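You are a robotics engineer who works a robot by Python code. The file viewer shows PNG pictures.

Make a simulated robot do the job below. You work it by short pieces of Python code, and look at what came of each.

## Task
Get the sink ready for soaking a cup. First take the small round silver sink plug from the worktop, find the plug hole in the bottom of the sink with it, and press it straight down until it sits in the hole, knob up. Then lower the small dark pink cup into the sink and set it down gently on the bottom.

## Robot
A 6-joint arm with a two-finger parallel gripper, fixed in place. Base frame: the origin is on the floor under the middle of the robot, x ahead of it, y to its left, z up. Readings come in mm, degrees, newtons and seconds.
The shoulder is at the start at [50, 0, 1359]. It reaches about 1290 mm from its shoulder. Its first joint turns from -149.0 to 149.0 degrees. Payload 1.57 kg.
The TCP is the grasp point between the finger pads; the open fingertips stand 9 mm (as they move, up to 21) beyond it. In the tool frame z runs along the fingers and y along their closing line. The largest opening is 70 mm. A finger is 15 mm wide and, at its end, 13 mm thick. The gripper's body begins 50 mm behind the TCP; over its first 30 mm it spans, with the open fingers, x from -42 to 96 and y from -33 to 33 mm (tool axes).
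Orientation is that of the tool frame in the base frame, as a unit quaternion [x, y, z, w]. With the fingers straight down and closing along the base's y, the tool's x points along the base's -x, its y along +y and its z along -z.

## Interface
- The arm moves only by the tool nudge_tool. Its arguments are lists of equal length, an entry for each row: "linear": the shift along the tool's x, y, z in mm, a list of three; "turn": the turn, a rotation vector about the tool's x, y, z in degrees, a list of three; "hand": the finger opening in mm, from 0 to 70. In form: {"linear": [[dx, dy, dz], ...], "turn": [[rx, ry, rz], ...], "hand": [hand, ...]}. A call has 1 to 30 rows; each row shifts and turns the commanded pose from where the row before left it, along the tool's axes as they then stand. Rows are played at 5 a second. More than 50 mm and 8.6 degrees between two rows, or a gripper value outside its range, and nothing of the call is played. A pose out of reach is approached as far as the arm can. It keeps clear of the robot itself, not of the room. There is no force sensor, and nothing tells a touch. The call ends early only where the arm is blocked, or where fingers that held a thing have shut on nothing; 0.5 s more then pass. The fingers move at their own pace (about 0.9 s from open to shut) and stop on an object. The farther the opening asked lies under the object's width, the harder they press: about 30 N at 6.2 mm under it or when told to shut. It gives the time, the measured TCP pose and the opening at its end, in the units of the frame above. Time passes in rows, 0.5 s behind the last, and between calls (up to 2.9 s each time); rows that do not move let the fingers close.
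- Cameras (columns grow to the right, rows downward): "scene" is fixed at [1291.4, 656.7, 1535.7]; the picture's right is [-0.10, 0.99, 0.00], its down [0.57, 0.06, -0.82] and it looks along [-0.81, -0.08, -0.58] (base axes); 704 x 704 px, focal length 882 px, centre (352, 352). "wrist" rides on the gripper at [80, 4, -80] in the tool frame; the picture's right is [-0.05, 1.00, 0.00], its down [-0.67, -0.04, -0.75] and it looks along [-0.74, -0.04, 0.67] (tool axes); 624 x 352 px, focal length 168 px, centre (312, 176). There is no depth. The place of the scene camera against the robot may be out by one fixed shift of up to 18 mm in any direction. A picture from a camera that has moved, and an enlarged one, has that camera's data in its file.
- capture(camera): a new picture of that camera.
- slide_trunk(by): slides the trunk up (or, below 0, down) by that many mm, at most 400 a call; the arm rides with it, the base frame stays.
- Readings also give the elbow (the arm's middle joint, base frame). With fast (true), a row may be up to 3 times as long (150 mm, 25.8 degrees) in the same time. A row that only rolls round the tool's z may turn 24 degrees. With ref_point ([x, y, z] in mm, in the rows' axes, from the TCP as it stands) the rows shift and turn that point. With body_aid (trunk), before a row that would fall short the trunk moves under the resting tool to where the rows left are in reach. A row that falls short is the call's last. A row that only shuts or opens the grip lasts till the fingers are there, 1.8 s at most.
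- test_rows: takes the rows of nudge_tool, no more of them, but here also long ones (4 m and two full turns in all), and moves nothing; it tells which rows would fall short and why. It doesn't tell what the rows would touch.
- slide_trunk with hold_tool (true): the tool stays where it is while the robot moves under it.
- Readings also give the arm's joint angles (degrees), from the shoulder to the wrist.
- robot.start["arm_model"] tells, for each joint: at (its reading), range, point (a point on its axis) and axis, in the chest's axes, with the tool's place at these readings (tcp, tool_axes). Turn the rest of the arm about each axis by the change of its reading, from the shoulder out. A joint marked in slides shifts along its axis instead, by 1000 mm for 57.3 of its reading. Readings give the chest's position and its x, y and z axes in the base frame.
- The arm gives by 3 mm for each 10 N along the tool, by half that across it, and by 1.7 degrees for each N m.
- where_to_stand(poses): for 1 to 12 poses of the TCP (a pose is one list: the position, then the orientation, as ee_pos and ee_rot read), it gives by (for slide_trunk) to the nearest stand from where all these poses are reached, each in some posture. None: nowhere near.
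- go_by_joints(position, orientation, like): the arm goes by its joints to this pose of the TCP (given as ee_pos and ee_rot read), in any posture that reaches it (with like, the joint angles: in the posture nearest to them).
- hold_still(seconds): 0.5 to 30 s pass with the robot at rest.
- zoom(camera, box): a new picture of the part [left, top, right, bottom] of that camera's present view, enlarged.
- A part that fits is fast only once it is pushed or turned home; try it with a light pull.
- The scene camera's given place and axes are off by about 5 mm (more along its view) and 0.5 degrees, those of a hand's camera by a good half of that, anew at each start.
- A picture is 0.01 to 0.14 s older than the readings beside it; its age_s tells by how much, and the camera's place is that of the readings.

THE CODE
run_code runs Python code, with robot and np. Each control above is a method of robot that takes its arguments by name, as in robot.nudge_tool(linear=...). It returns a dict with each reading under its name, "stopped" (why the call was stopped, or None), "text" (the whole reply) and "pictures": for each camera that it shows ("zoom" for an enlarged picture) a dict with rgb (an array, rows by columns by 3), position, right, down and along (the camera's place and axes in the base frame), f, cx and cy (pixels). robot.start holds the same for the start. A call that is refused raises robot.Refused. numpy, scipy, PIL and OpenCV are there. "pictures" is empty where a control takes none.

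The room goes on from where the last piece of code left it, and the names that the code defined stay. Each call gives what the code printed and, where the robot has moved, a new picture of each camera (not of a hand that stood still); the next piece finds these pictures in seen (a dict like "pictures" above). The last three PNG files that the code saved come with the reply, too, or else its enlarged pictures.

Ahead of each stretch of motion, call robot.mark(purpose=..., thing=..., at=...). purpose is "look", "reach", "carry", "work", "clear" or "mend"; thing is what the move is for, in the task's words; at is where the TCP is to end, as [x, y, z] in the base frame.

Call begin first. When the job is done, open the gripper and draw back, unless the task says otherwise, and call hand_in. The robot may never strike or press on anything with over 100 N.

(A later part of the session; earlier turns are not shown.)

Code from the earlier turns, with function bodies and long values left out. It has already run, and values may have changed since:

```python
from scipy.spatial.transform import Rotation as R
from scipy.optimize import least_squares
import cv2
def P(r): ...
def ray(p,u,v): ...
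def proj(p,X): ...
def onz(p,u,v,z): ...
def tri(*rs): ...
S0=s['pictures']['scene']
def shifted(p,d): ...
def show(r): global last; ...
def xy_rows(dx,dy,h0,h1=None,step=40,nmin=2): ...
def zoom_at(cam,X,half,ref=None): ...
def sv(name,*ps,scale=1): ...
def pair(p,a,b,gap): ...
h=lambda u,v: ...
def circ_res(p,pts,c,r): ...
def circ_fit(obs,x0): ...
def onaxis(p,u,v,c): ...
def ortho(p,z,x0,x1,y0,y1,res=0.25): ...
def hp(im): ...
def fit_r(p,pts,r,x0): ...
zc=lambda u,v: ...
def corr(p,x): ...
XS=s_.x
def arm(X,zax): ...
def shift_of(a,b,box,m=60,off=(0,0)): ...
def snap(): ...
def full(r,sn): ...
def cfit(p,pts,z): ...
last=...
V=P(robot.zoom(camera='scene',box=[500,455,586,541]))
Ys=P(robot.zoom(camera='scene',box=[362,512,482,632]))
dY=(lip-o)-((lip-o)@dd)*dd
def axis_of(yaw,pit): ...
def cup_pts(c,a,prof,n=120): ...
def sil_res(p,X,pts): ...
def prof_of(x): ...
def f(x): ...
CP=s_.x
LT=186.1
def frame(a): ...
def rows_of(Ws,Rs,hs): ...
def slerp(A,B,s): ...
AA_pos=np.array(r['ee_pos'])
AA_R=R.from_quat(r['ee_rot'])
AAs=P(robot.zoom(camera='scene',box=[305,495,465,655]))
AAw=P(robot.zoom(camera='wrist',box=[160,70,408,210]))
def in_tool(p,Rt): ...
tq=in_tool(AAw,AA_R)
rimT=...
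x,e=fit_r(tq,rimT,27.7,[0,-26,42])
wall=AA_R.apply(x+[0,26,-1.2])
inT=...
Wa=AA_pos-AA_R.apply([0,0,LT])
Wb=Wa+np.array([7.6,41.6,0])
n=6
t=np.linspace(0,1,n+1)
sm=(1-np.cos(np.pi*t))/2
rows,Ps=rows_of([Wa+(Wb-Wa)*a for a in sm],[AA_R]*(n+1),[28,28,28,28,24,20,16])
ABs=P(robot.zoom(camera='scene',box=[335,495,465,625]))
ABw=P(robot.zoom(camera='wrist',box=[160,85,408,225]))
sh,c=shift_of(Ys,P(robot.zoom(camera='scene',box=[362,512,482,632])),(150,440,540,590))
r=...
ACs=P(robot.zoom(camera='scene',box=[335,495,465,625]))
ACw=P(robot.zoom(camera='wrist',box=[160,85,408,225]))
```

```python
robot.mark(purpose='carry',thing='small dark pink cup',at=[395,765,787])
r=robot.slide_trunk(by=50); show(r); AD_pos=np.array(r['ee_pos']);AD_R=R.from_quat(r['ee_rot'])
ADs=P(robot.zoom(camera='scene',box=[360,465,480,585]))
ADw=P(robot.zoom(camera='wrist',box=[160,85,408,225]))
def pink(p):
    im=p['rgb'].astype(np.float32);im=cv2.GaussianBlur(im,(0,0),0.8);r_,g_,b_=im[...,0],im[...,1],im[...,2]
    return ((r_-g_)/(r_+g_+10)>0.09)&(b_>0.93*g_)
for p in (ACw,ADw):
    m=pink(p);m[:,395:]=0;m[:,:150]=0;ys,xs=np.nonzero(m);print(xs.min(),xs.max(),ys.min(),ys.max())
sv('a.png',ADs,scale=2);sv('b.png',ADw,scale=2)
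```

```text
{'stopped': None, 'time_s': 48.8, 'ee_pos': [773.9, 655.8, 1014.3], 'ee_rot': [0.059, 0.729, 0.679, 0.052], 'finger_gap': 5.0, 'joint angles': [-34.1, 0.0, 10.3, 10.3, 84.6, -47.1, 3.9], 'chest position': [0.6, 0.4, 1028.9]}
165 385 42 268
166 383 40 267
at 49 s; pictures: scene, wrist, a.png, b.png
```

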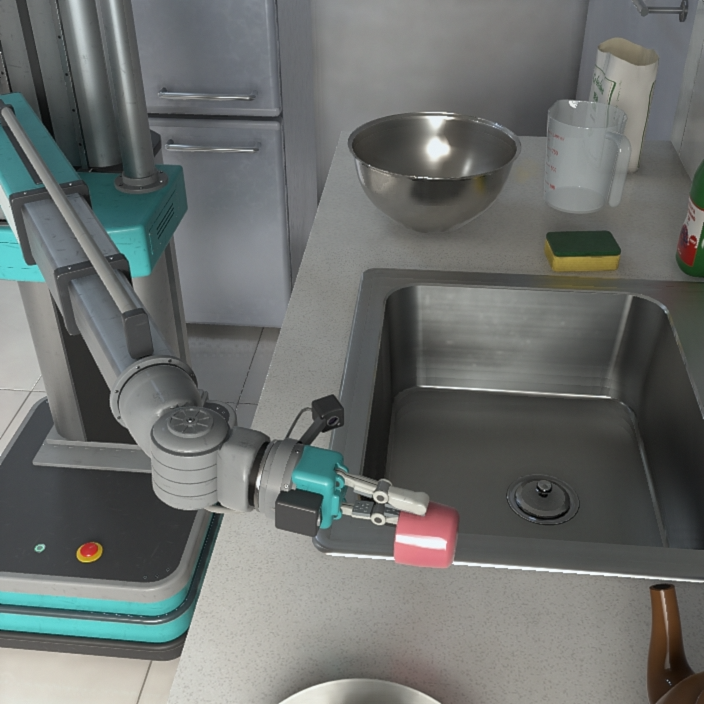

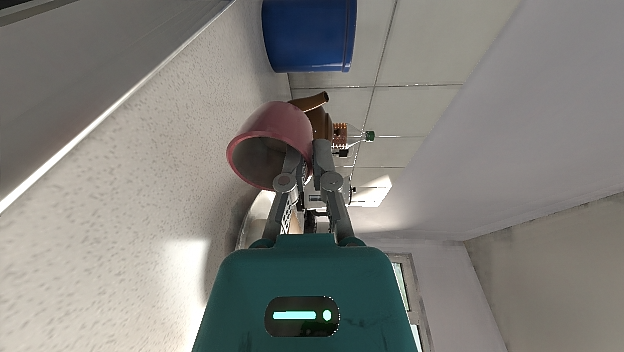

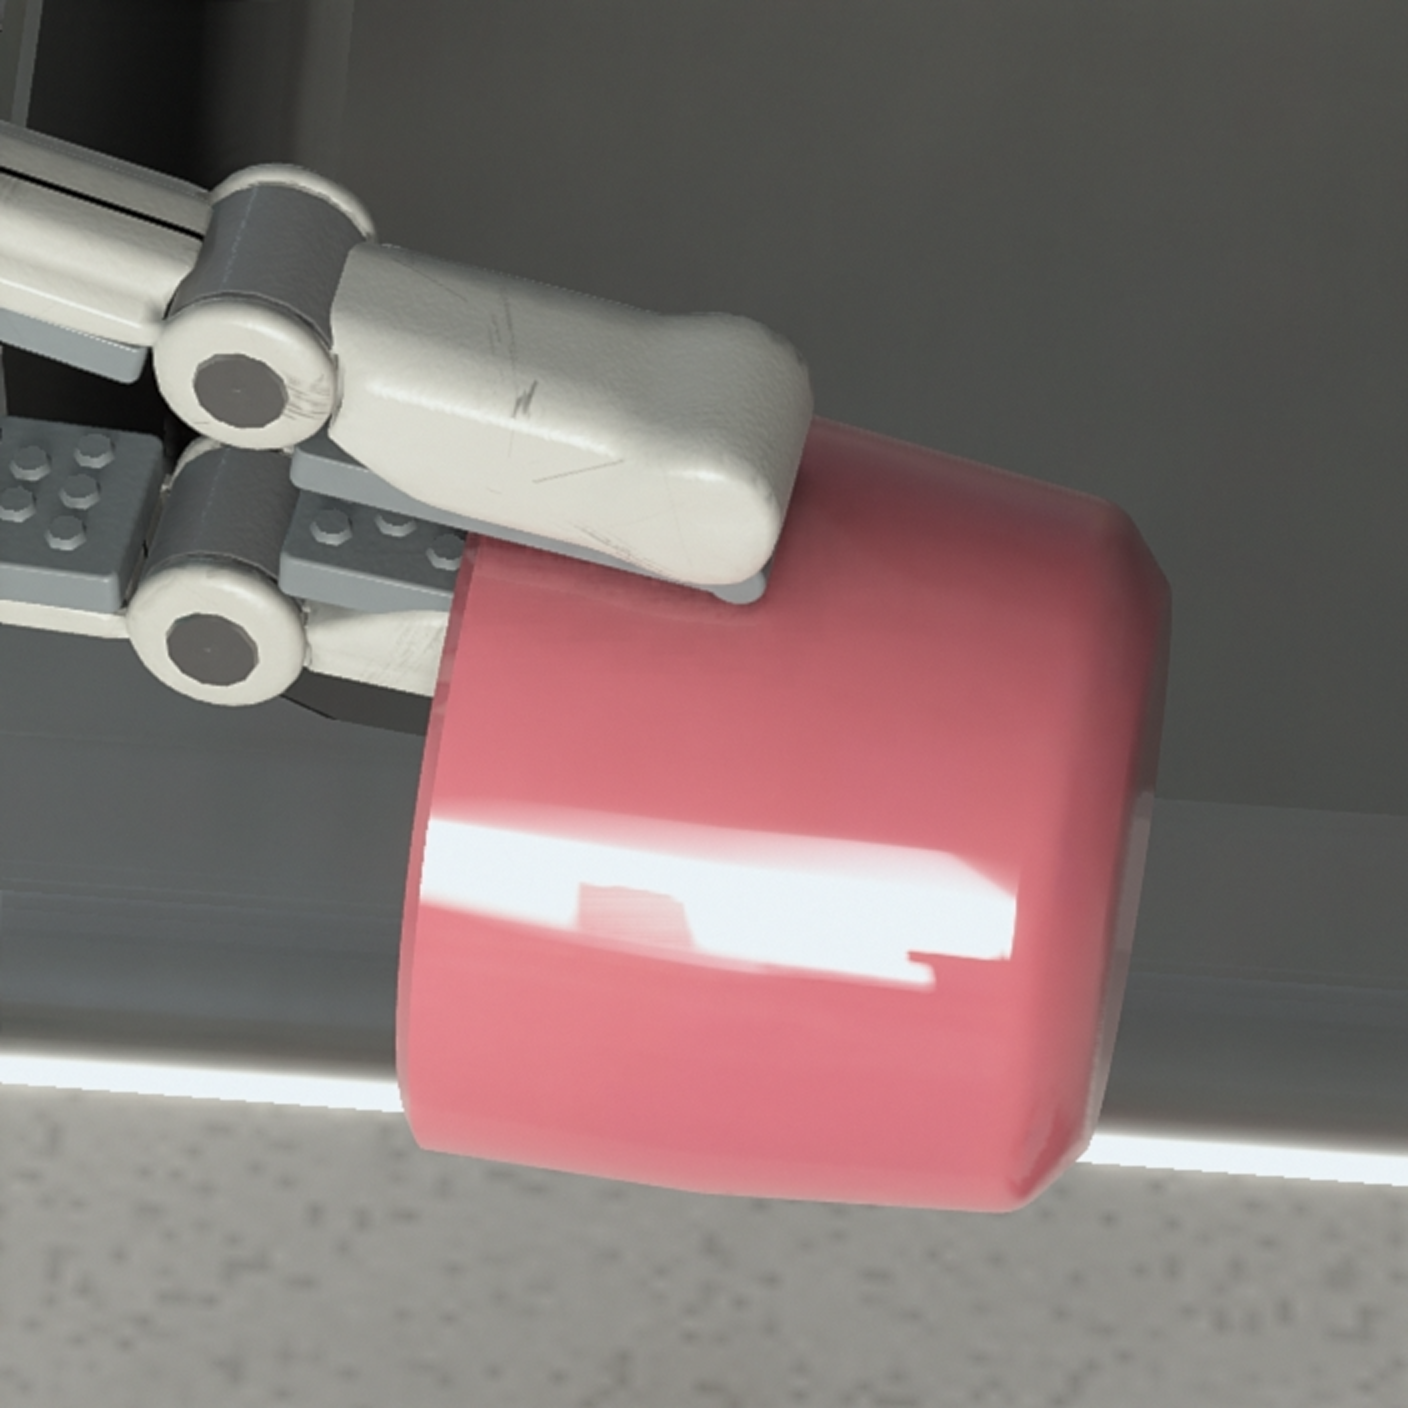

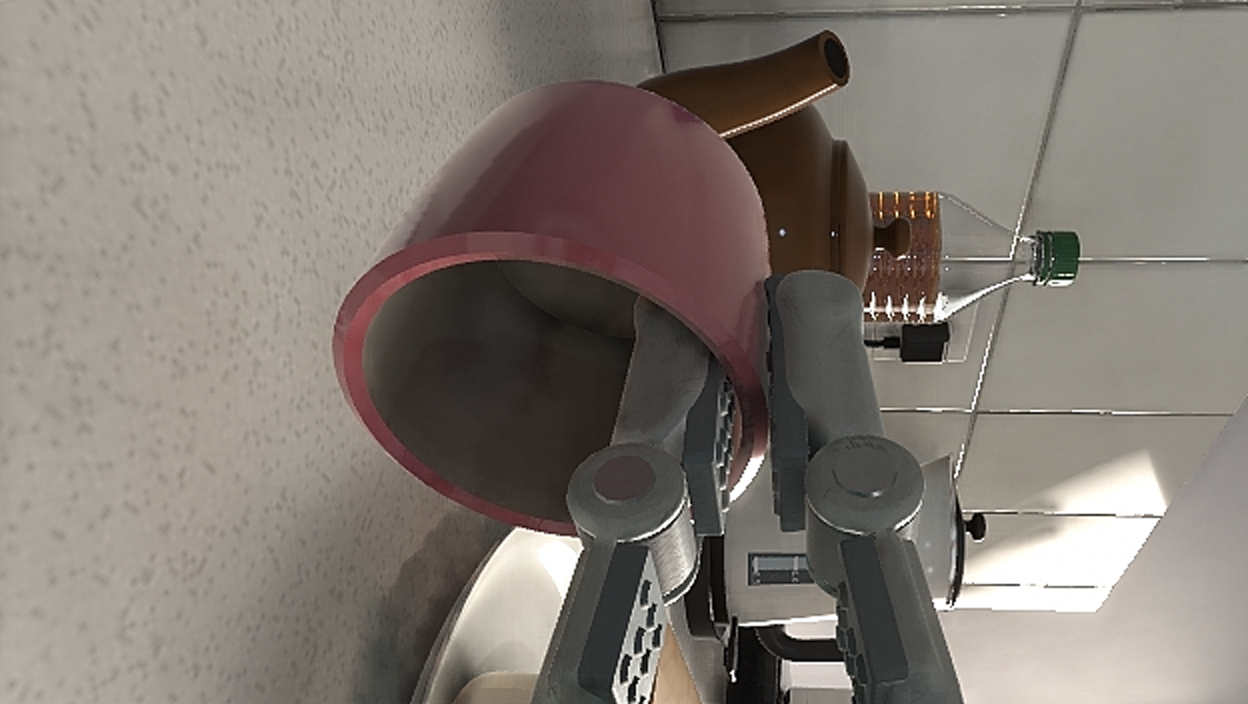

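```python
PROF=prof_of(CP[5:])
sS=np.array([h(*a) for a in [(815,417),(950,453),(1095,495),(1135,523),(1170,585),(1168,680),(1155,800),(1128,980),(1095,1135),(1065,1172),(1012,1212),(850,1203),(700,1191),(560,1170),(424,1148),(402,1105),(397,1030),(408,900),(428,750),(455,590)]])
sW=np.array([h(*a) for a in [(585,81),(650,92),(715,128),(752,180),(767,240),(768,400),(760,460),(735,495),(570,535),(500,520),(440,491),(380,443),(345,392),(333,345),(345,298),(385,238),(430,183),(490,117),(535,88)]])
nearrim=np.array([h(*a) for a in [(385,260),(440,238),(500,231),(570,240),(635,265),(690,300),(735,345)]])
TCPd=np.array([775.2,655.5,1014.9])
sq=corr(ADs,XS)
kn=TCPd+AD_R.apply([-8,0,-17]);o,dd=ray(sq,*h(226,520));sq=shifted(sq,(kn-o)-((kn-o)@dd)*dd)
def fit_hand(sq,wp,Rt,T_,sS,sW,nr):
    tq=in_tool(wp,Rt)
    def f(x):
        a=np.array([np.tan(np.radians(x[3])),np.tan(np.radians(x[4])),1]);a/=np.linalg.norm(a)
        X=cup_pts(x[:3],a,PROF)
        s2=shifted(sq,sq['right']*x[5]+sq['down']*x[6]+sq['along']*x[7])
        return np.r_[sil_res(s2,T_+Rt.apply(X),sS),sil_res(tq,X,sW),sil_res(tq,cup_pts(x[:3],a,PROF[1:2]),nr),x[5:7]*0.2,x[7]*0.03]
    s_=least_squares(f,[0,-26,0,1,1,0,0,0]);return s_.x,np.std(s_.fun)
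HP,e=fit_hand(sq,ADw,AD_R,TCPd,sS,sW,nearrim);print(HP,e)
a_t=np.array([np.tan(np.radians(HP[3])),np.tan(np.radians(HP[4])),1]);a_t/=np.linalg.norm(a_t)
Rdown=R.from_quat([0,1,0,0]);v=Rdown.apply(a_t);axv=np.cross(v,[0,0,-1]);Rf=R.from_rotvec(axv/np.linalg.norm(axv)*np.arcsin(np.linalg.norm(axv)))*Rdown
base_t=HP[:3]+a_t*PROF[-1][0]
Wa=TCPd-AD_R.apply([0,0,LT])
off=Rf.apply(base_t+[0,0,LT]);Wb=np.array([395-off[0],738-off[1],Wa[2]]);print('Wb',Wb,'cup base',Wb+off)
n=29;t=np.linspace(0,1,n+1);S=lambda u:(1-np.cos(np.pi*np.clip(u,0,1)))/2
Ws_=np.c_[Wa[0]+(Wb[0]-Wa[0])*S(t/0.9),Wa[1]+(Wb[1]-Wa[1])*S(t/0.95),np.full(n+1,Wa[2])]
Rs_=[slerp(AD_R,Rf,a) for a in S((t-0.25)/0.75)]
rows,Ps=rows_of(Ws_,Rs_,[0]*(n+1))
g=lambda xs,ys,zs:np.array([[x,y,z] for x in xs for y in ys for z in zs],float)
parts=dict(cup=cup_pts(HP[:3],a_t,PROF,16),body=g([-42,0,42],[-38,0,38],np.linspace(-130,-50,5)),wrist=g([-55,0,55],[-55,0,55],[-130,-160,-186,-230]),cam=g([60,96],[-20,25],[-60,-105]))
def clear(X):
    ins=np.minimum.reduce([X[:,0]-255,680-X[:,0],X[:,1]-620,955-X[:,1]])
    up=X[:,2]-915
    return np.where(ins>0,np.minimum(np.hypot(ins,np.maximum(up,0)),X[:,2]-768),up).min()
for k,X in parts.items(): print(k,np.array([clear(Pp+Rr.apply(X)) for Pp,Rr in zip(Ps,Rs_)]).round())
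print(robot.test_rows(**rows)['text'])
```

```text
[ -1.04 -25.61   1.81   0.69   4.64   0.14   1.21   2.08] 0.12649230752841165
Wb [ 391.73  778.72 1028.16] cup base [395.   738.   796.11]
max step 29.934110252521638 6.547484700505828
cup [ 46.  46.  46.  46.  46.  46.  46.  46.  46.  42.  37.  36.  42.  57.
  78. 101.  87.  70.  55.  42.  33.  26.  22.  20.  21.  22.  24.  26.
  28.  28.]
body [ 65.  65.  65.  65.  65.  65.  65.  65.  65.  62.  58.  52.  52.  62.
  69.  74.  81.  87.  94. 101. 107. 113. 117. 110. 103.  98.  96.  96.
  96.  96.]
wrist [ 54.  54.  54.  54.  54.  54.  54.  54.  54.  53.  51.  49.  47.  48.
  52.  56.  61.  68.  76.  83.  90.  96. 101. 105. 101.  99. 100.  99.
  98.  98.]
cam [ 84.  84.  84.  84.  84.  85.  86.  88.  87.  87.  87.  89.  92.  97.
 102. 108. 115. 120. 125. 110.  94.  79.  67.  57.  49.  45.  43.  42.
  42.  42.]
every row is in reach
at 49 s; pictures: scene, wrist
```

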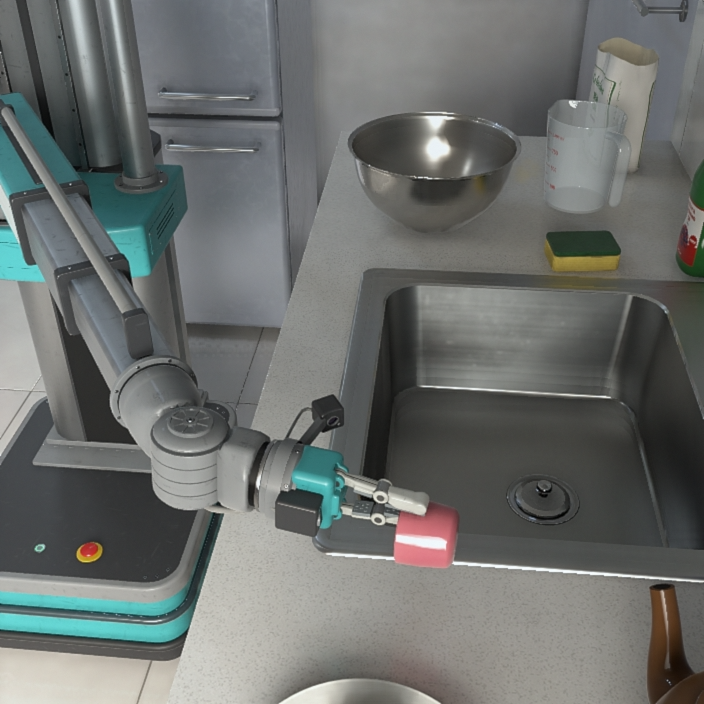

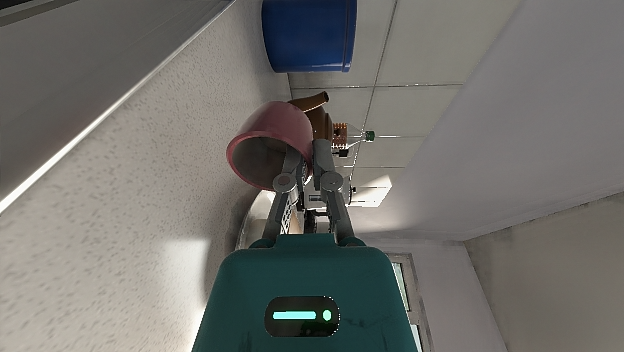

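```python
robot.mark(purpose='carry',thing='small dark pink cup',at=[float(Ps[-1][0]),float(Ps[-1][1]),787])
r=robot.nudge_tool(**rows);show(r);AE_pos=np.array(r['ee_pos']);AE_R=R.from_quat(r['ee_rot'])
print(Ps[-1],'cup axis',AE_R.apply(a_t),'base',AE_pos+AE_R.apply(base_t))
AEs=zoom_at('scene',AE_pos+[0,-18,-15],55)
AEw=P(robot.zoom(camera='wrist',box=[160,85,408,225]))
sv('a.png',np.clip(AEs['rgb']*1.4,0,255),scale=2);sv('b.png',AEw,scale=2)
```

```text
{'stopped': None, 'time_s': 55.1, 'ee_pos': [393.2, 763.6, 841.9], 'ee_rot': [-0.002, 0.999, -0.038, 0.008], 'finger_gap': 5.0, 'joint angles': [-66.3, 0.0, 10.5, 10.5, -2.6, -93.6, 66.0], 'chest position': [0.5, 0.4, 1028.5]}
[393.95 763.67 842.69] cup axis [ 0.  0. -1.] base [394.54 738.16 795.21]
at 55 s; pictures: scene, wrist, a.png, b.png
```

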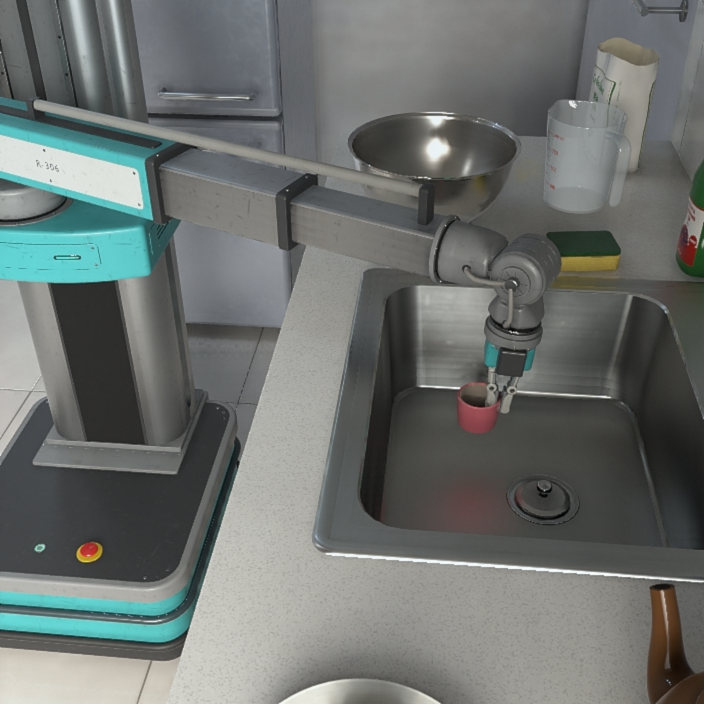

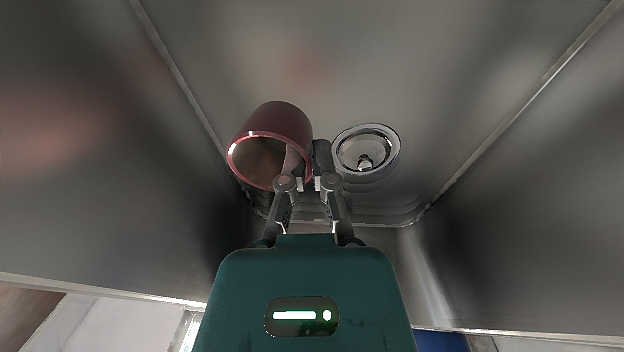

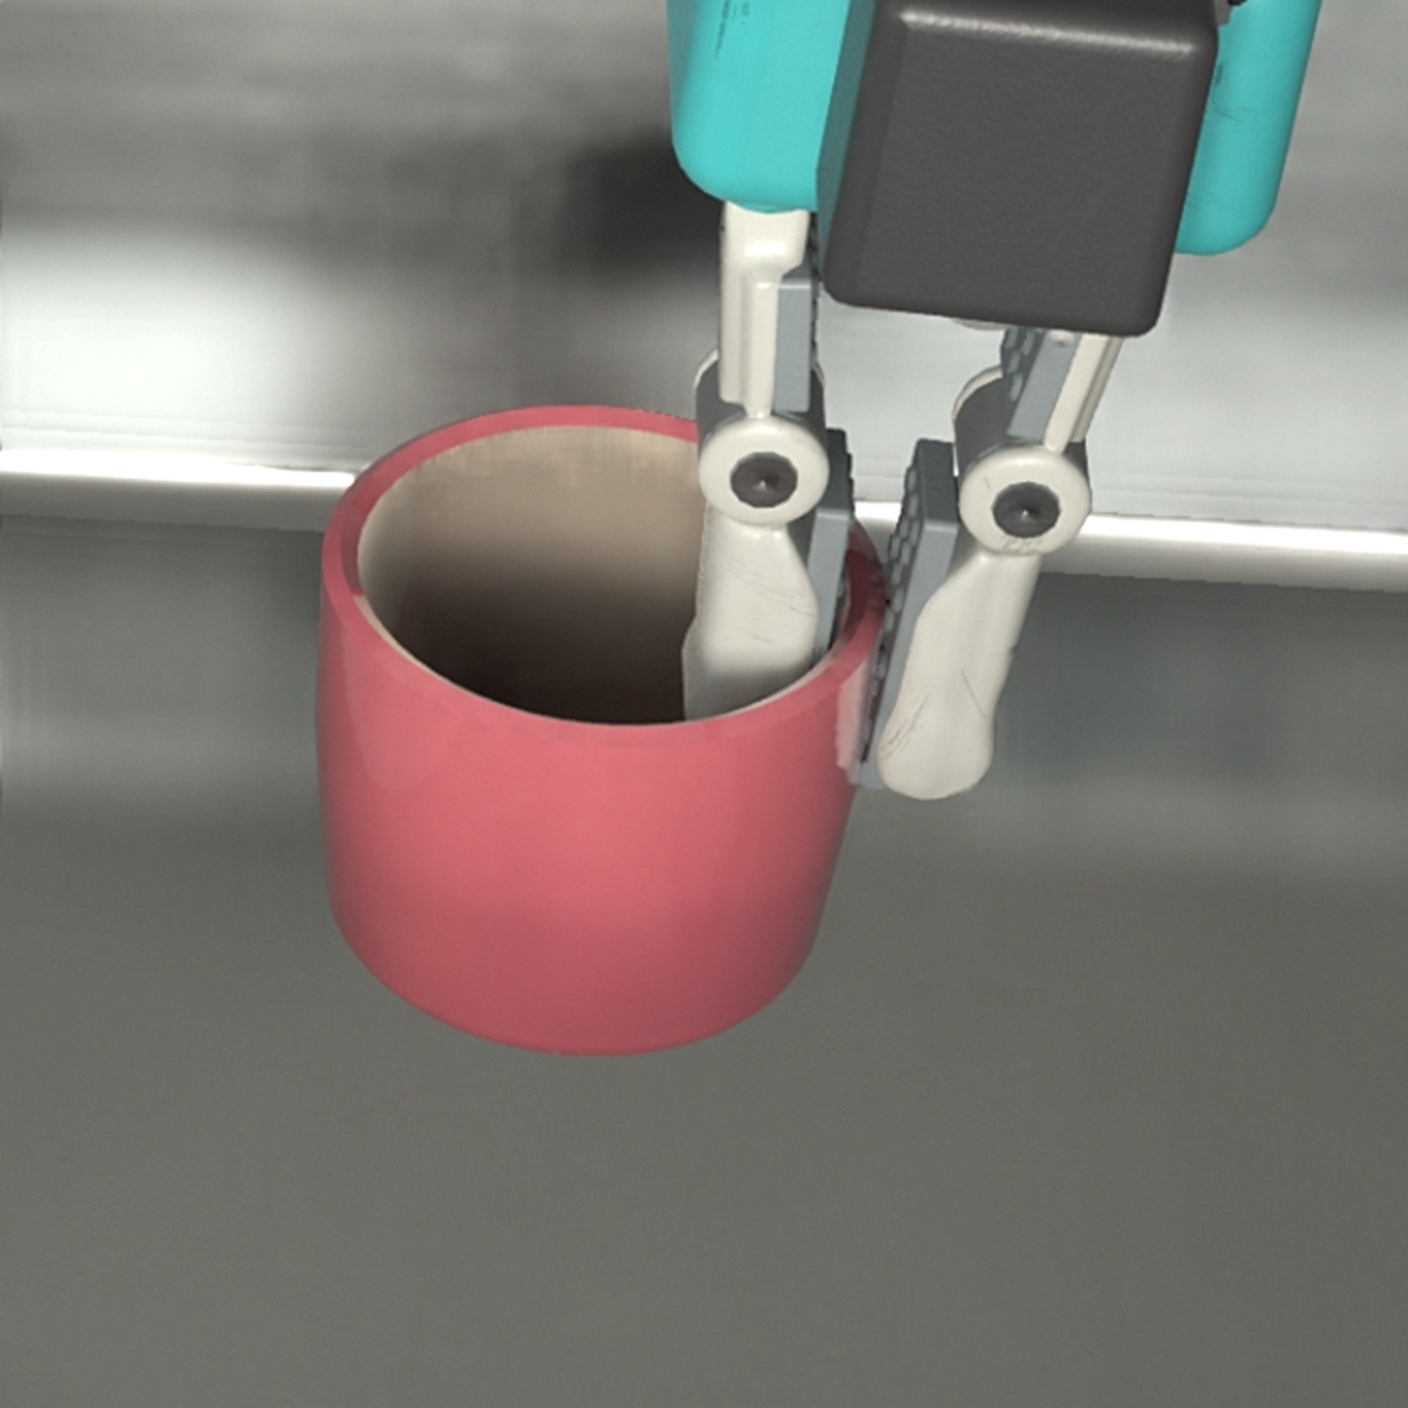

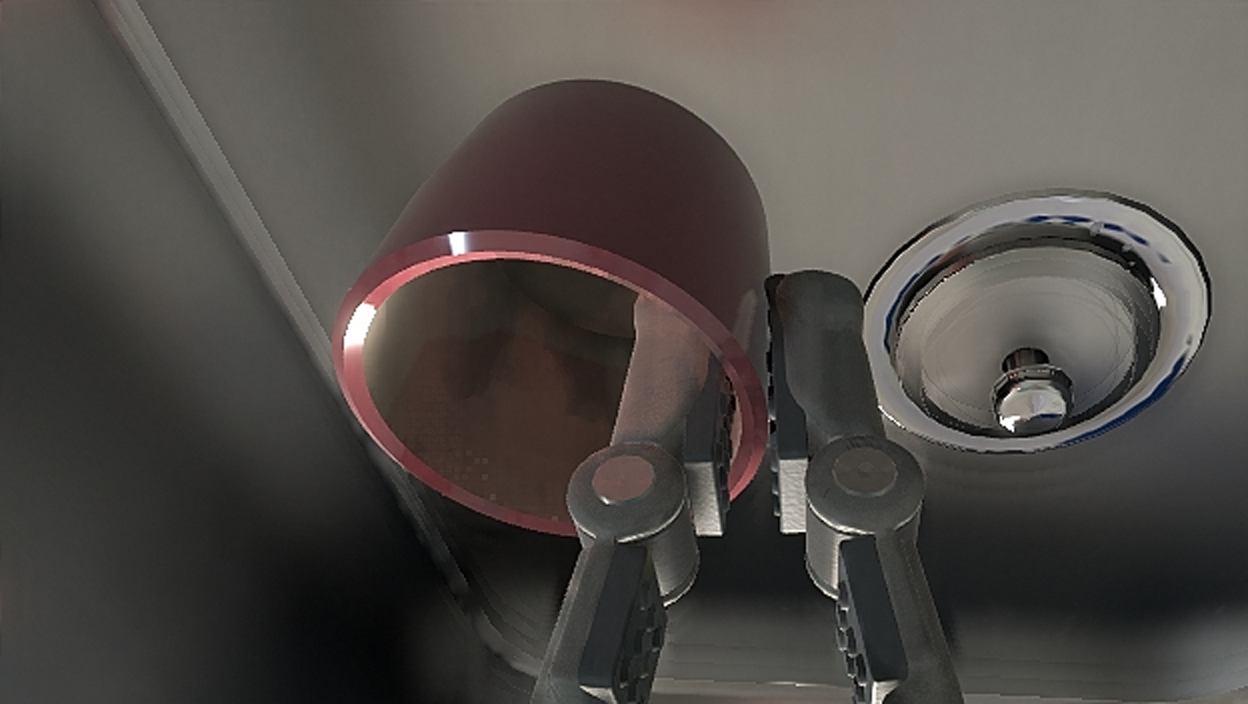

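```python
def snap2(): return dict(s=P(robot.zoom(camera='scene',box=[425,365,545,485])),w=P(robot.zoom(camera='wrist',box=[160,85,408,225])),c=P(robot.zoom(camera='scene',box=[10,230,170,390])))
r=robot.slide_trunk(by=-51.5);show(r);print(r['chest axes'][2],r['trunk travel left (down, up)'])
AF=snap2()
r=robot.slide_trunk(by=-4);show(r);print(r['chest axes'][2],r['trunk travel left (down, up)'])
AG=snap2()
def cmp2(A,B):
    for n,box in [('body',(330,20,620,230)),('cup',(160,400,400,630))]: print(n,shift_of(A['s'],B['s'],box,m=19))
    print('chest',shift_of(A['c'],B['c'],(150,170,450,320),m=25))
    print('cup in wrist',shift_of(A['w'],B['w'],(160,30,310,260),m=10))
cmp2(AF,AG)
q=corr(AF['s'],XS);print([proj(q,np.array(X)-[0,0,1])-proj(q,X) for X in ([430,770,850],[410,738,760])],proj(corr(AF['c'],XS),[130,60,829])-proj(corr(AF['c'],XS),[130,60,830]))
sv('a.png',np.clip(np.hstack([AF['s']['rgb'],AG['s']['rgb']])*1.4,0,255));sv('b.png',AF['w'],AG['w'],scale=2)
```

```text
{'stopped': None, 'time_s': 56.3, 'ee_pos': [393.3, 762.5, 790.0], 'ee_rot': [-0.002, 0.999, -0.038, 0.008], 'finger_gap': 5.0, 'joint angles': [-66.3, 0.0, 10.6, 10.6, -2.6, -93.6, 66.0], 'chest position': [0.7, -0.8, 975.9]}
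[0.0, 0.0001, 1.0] [-471.0, 499.0]
{'stopped': None, 'time_s': 56.9, 'ee_pos': [394.0, 762.9, 786.9], 'ee_rot': [-0.002, 0.999, -0.038, 0.008], 'finger_gap': 5.0, 'joint angles': [-66.4, 0.0, 10.6, 10.6, -2.6, -93.6, 66.0], 'chest position': [0.0, 0.3, 971.0]}
[0.0, 0.0, 1.0] [-467.0, 503.0]
body (array([-0.37, 15.15]), np.float32(0.97734535))
cup (array([ 0.13, 13.04]), np.float32(0.9578644))
chest (array([2.11, 8.93]), np.float32(0.9931271))
cup in wrist (array([-0.11,  0.01]), np.float32(0.9921099))
[array([-0.45,  3.69]), array([-0.33,  3.34])] [0.56 2.39]
at 57 s; pictures: scene, wrist, a.png, b.png
```

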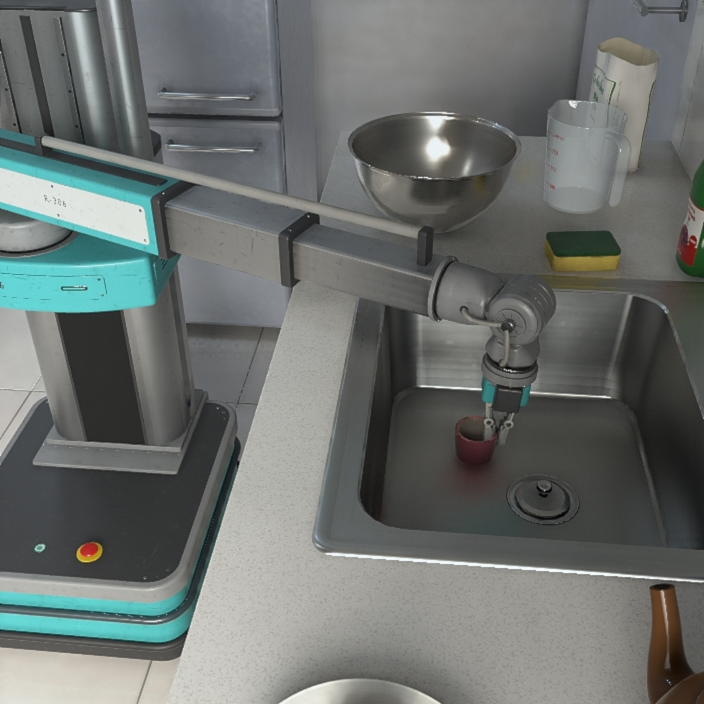

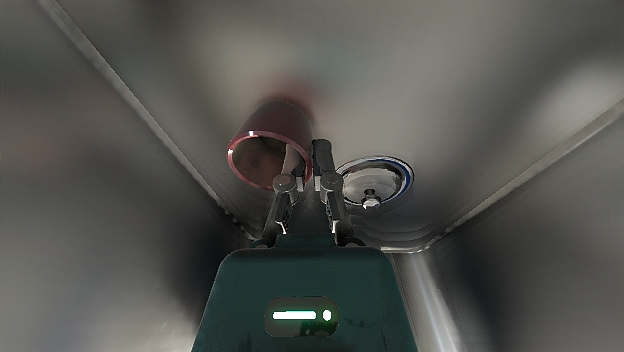

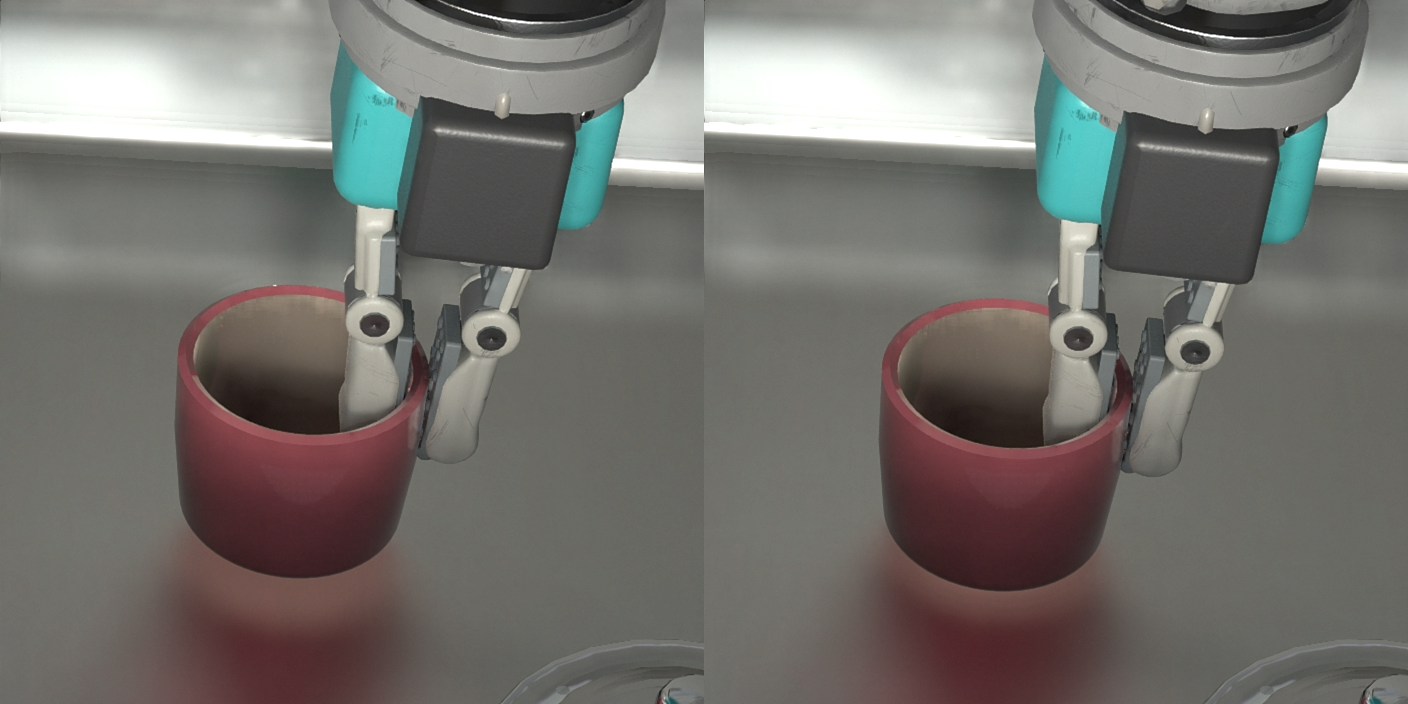

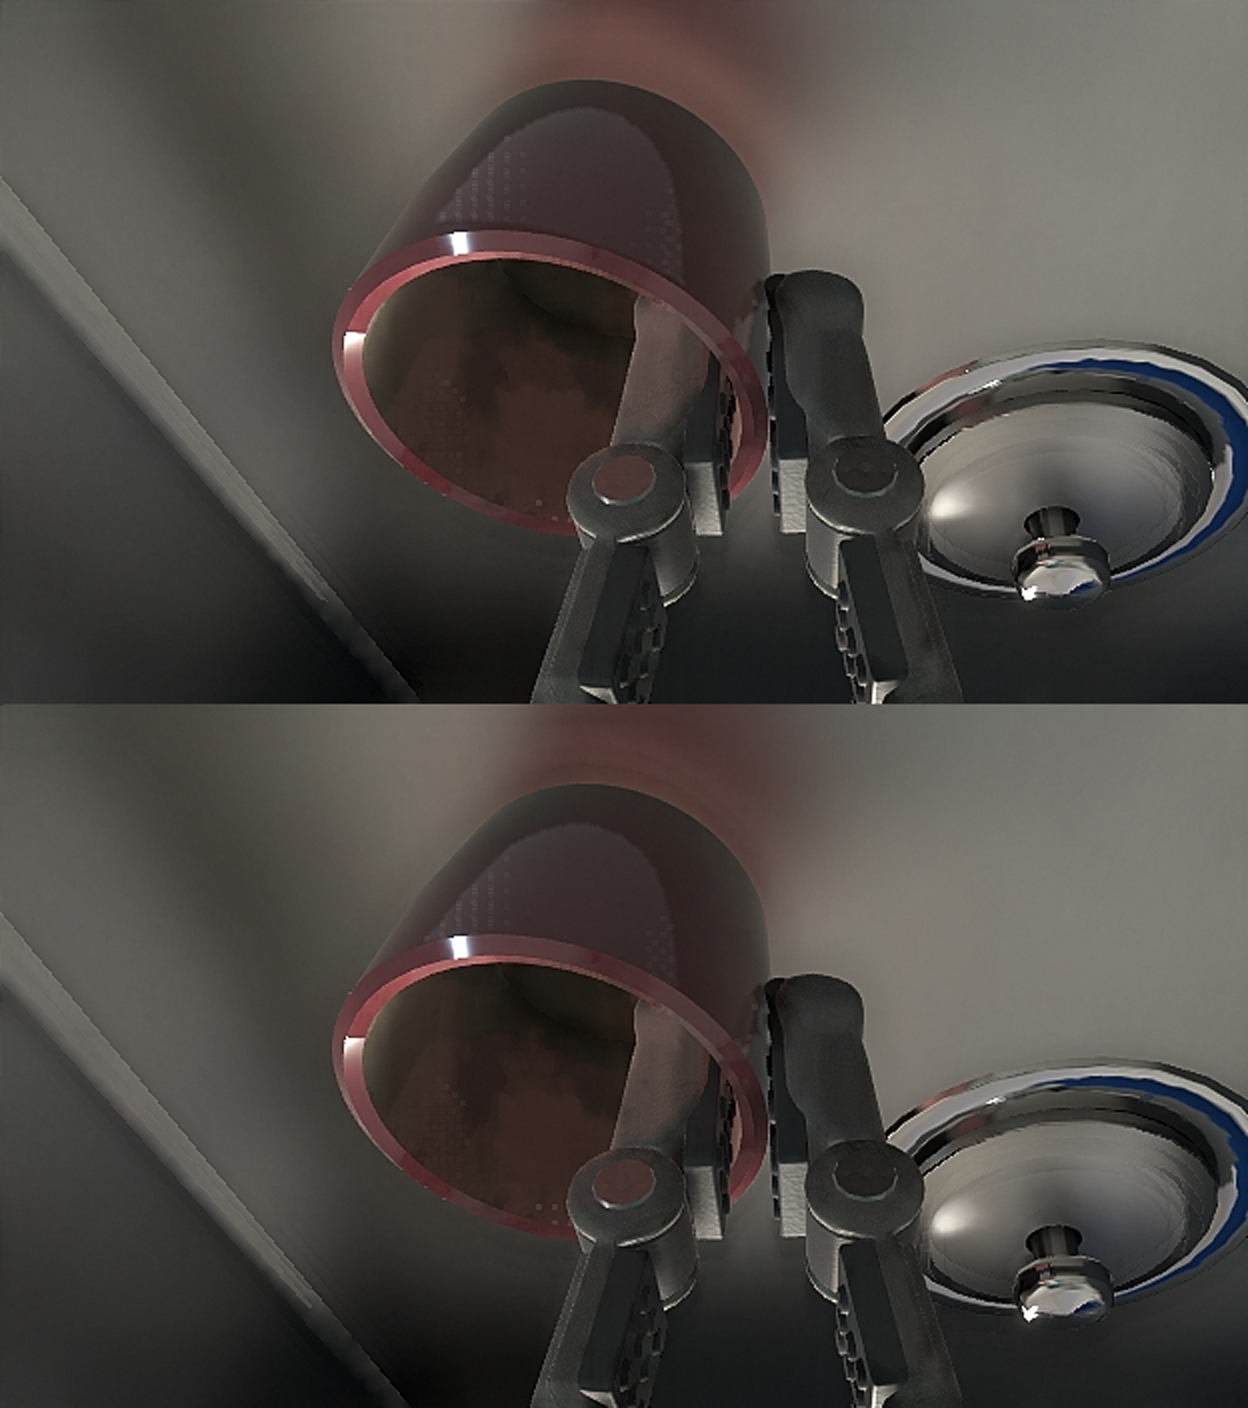

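```python
r=robot.slide_trunk(by=-1.5);show(r);print(r['chest axes'][2],r['trunk travel left (down, up)'])
AH=snap2();cmp2(AG,AH)
sv('a.png',np.clip(np.hstack([AG['s']['rgb'],AH['s']['rgb']])*1.4,0,255))
```

```text
{'stopped': None, 'time_s': 57.4, 'ee_pos': [394.0, 763.0, 786.7], 'ee_rot': [-0.002, 0.999, -0.038, 0.008], 'finger_gap': 5.0, 'joint angles': [-66.4, 0.0, 10.6, 10.6, -2.6, -93.7, 66.0], 'chest position': [-1.1, -0.0, 971.2]}
[-0.0004, -0.0007, 1.0] [-466.0, 504.0]
body (array([-0.66, -0.05]), np.float32(0.9990053))
cup (array([-0.4 ,  0.12]), np.float32(0.9988779))
chest (array([-1.1 ,  1.42]), np.float32(0.97536844))
cup in wrist (array([-0.03,  0.07]), np.float32(0.9995573))
at 57 s; pictures: scene, wrist, a.png
```

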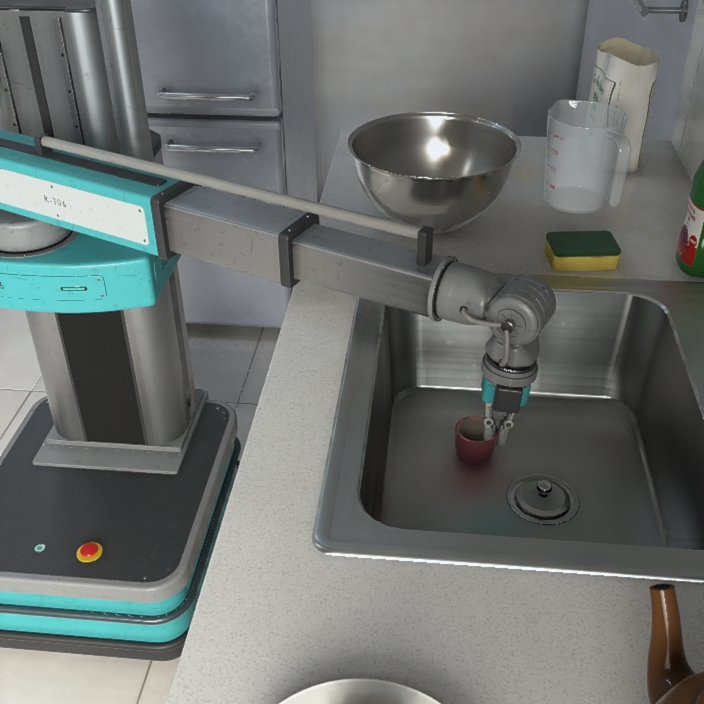

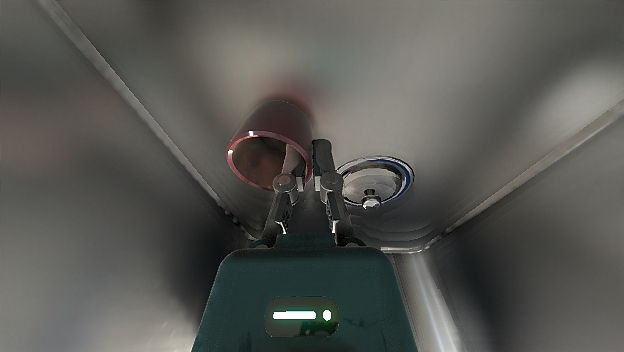

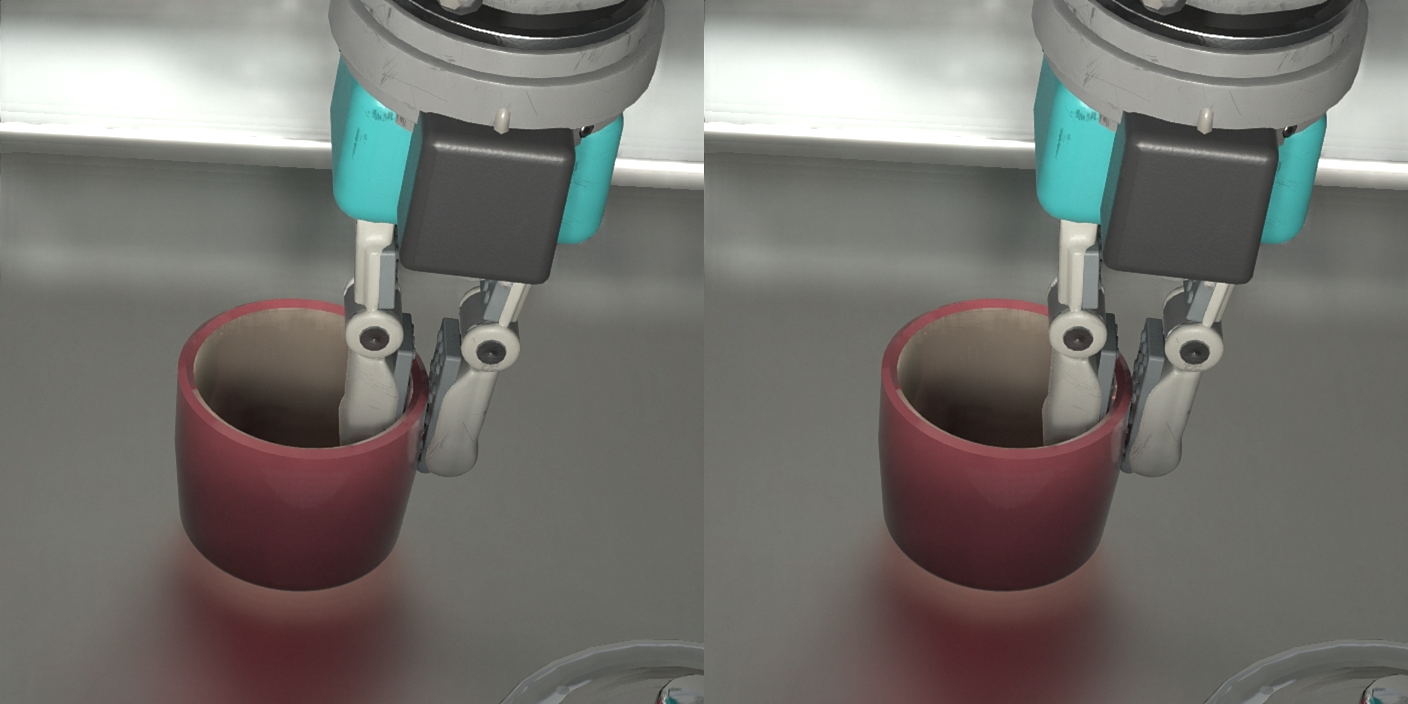

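```python
robot.mark(purpose='clear',thing='small dark pink cup',at=[394,763,1035])
r=robot.nudge_tool(linear=[[0,0,0]],turn=[[0,0,0]],hand=[24]);show(r)
AI=snap2();cmp2(AH,AI)
if r['finger_gap']>18:
    r=robot.slide_trunk(by=250);show(r)
Fin=P(robot.zoom(camera='scene',box=[430,385,600,555]))
V2=P(robot.zoom(camera='scene',box=[500,455,586,541]));print('plug moved',shift_of(V,V2,(140,200,570,520),m=9))
AJ=snap2();print('cup moved',shift_of(AH['s'],AJ['s'],(160,420,400,630),m=15))
Finw=zoom_at('wrist',[425,780,760],70)
Sf=P(robot.capture(camera='scene'))
for n,box in [('teapot',(640,580,696,696)),('plate',(285,672,440,698)),('bottle',(672,160,698,280)),('flour',(595,36,662,100))]: print(n,shift_of(S0,Sf,box,m=5))
sv('a.png',np.clip(Fin['rgb']*1.4,0,255));sv('b.png',Finw,scale=2)
```

```text
{'stopped': None, 'time_s': 58.2, 'ee_pos': [393.4, 763.7, 785.0], 'ee_rot': [-0.002, 0.999, -0.039, 0.008], 'finger_gap': 23.9, 'joint angles': [-66.4, 0.0, 10.6, 10.6, -2.7, -93.7, 66.0], 'chest position': [0.6, -0.5, 970.5]}
body (array([0.99, 4.72]), np.float32(0.97942513))
cup (array([-1.41,  0.14]), np.float32(0.69135916))
chest (array([1.56, 1.84]), np.float32(0.9853587))
cup in wrist (array([-1.61,  3.03]), np.float32(0.8851488))
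{'stopped': None, 'time_s': 61.5, 'ee_pos': [393.1, 763.7, 1034.7], 'ee_rot': [-0.002, 0.999, -0.039, 0.008], 'finger_gap': 23.9, 'joint angles': [-66.3, 0.0, 10.6, 10.6, -2.7, -93.7, 66.0], 'chest position': [0.2, 0.4, 1220.5]}
plug moved (array([ 0., -0.]), np.float32(0.99473494))
cup moved (array([ 0.22, -0.04]), np.float32(0.9477151))
teapot (array([0.02, 0.06]), np.float32(0.99940795))
plate (array([0.01, 0.  ]), np.float32(0.9999436))
bottle (array([0.  , 0.02]), np.float32(0.9988257))
flour (array([ 0.15, -0.02]), np.float32(0.9864096))
at 62 s; pictures: scene, wrist, a.png, b.png
```

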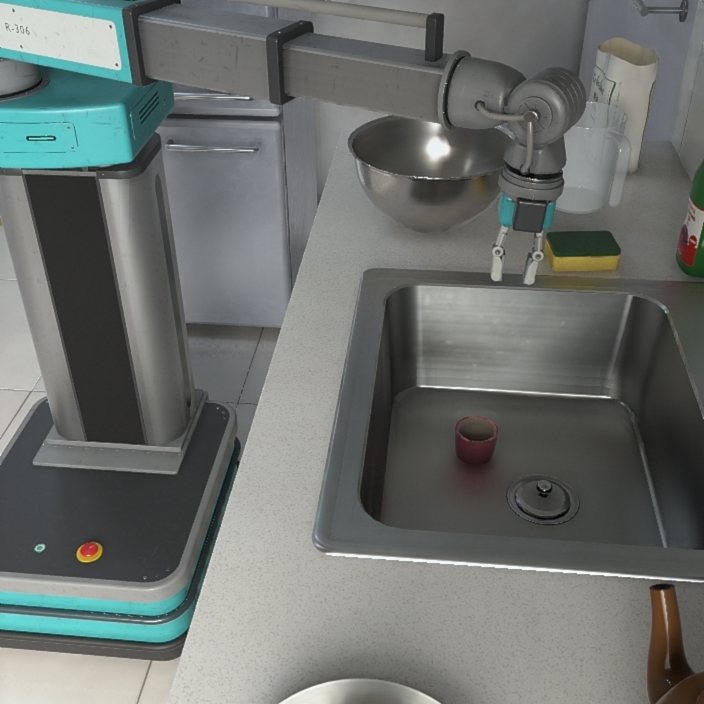

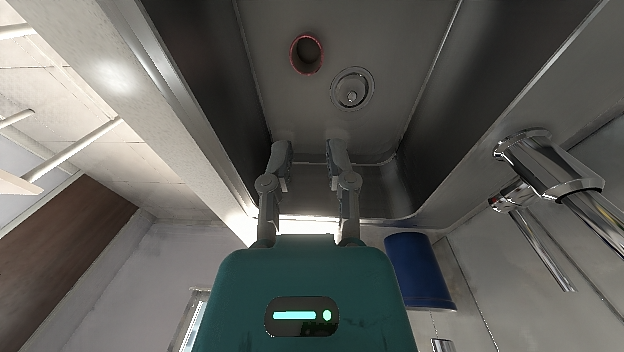

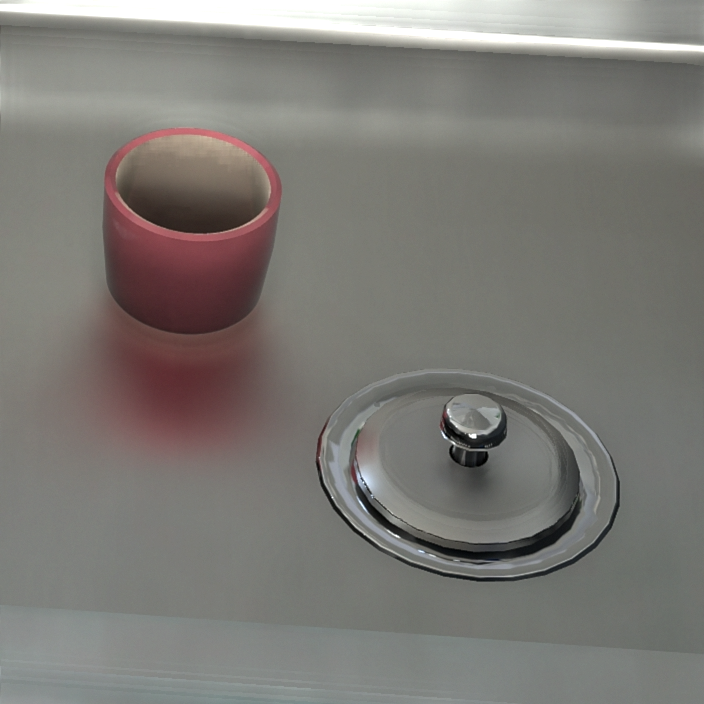

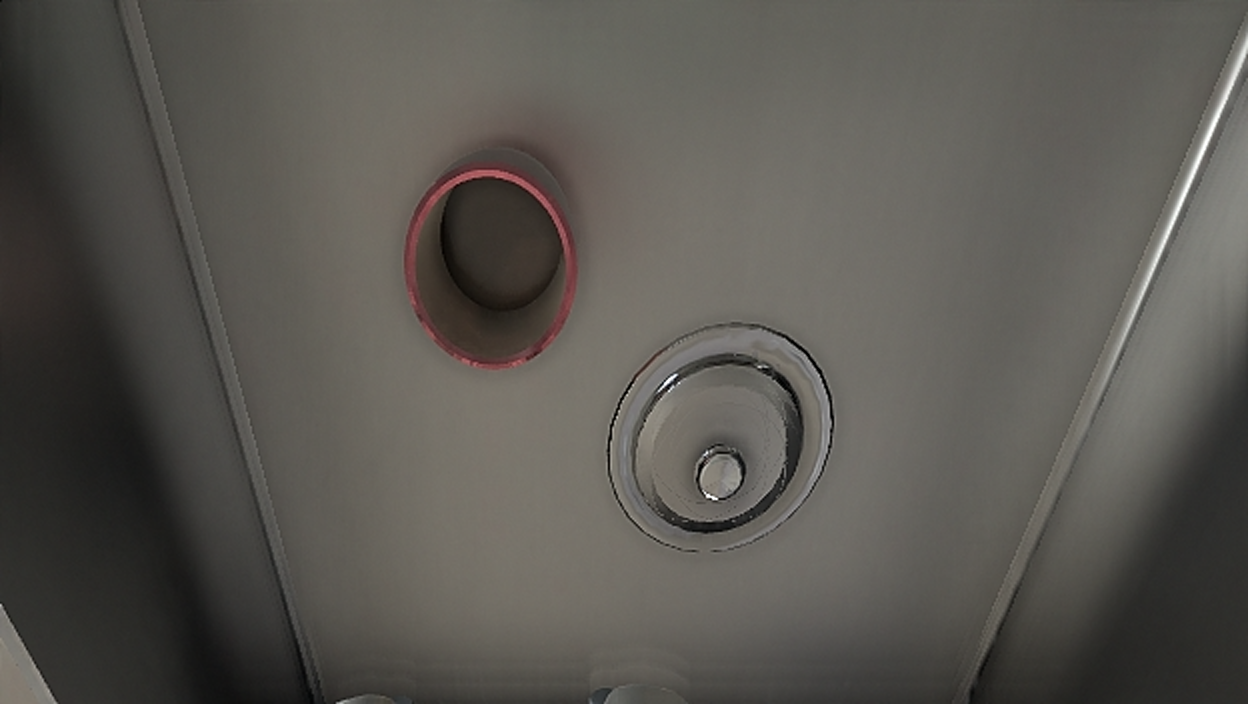

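```python
Rr=R.from_quat(last['ee_rot']);Pa=np.array(last['ee_pos']);Wa=Pa-Rr.apply([0,0,LT]);Wb=Wa+[0,-200,0]
n=8;t=np.linspace(0,1,n+1);sm=(1-np.cos(np.pi*t))/2
rows,Ps=rows_of([Wa+(Wb-Wa)*a for a in sm],[Rr]*(n+1),np.minimum(70,24+60*t))
robot.mark(purpose='clear',thing='small dark pink cup',at=[float(v) for v in Ps[-1]])
r=robot.nudge_tool(**rows);show(r)
```

```text
max step 38.26834323650894 0.0
{'stopped': None, 'time_s': 63.5, 'ee_pos': [394.1, 563.3, 1035.6], 'ee_rot': [-0.002, 0.999, -0.038, 0.008], 'finger_gap': 69.2, 'joint angles': [-59.4, 0.0, 5.5, 5.5, -3.0, -93.3, 59.1], 'chest position': [0.2, 0.3, 1220.5]}
at 63 s; pictures: scene, wrist
```

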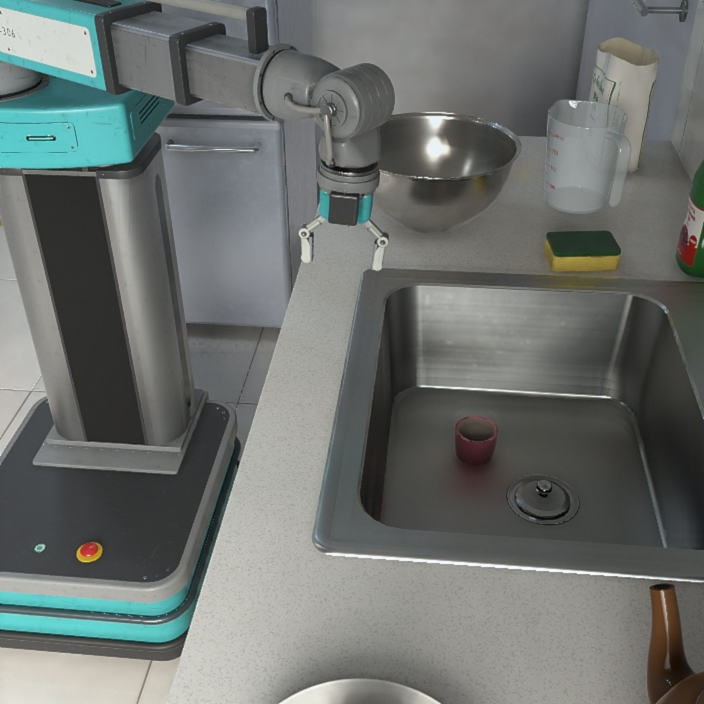

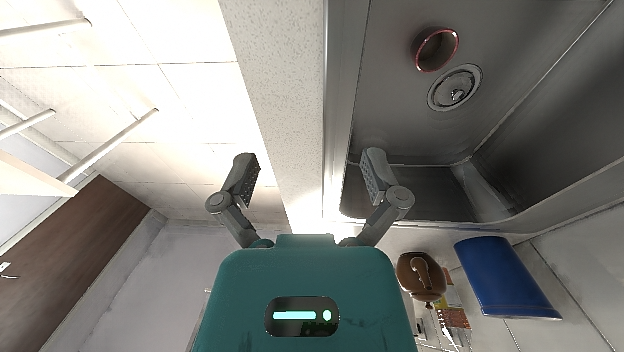

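Request:
hand_in()

```text
Handed in.
```

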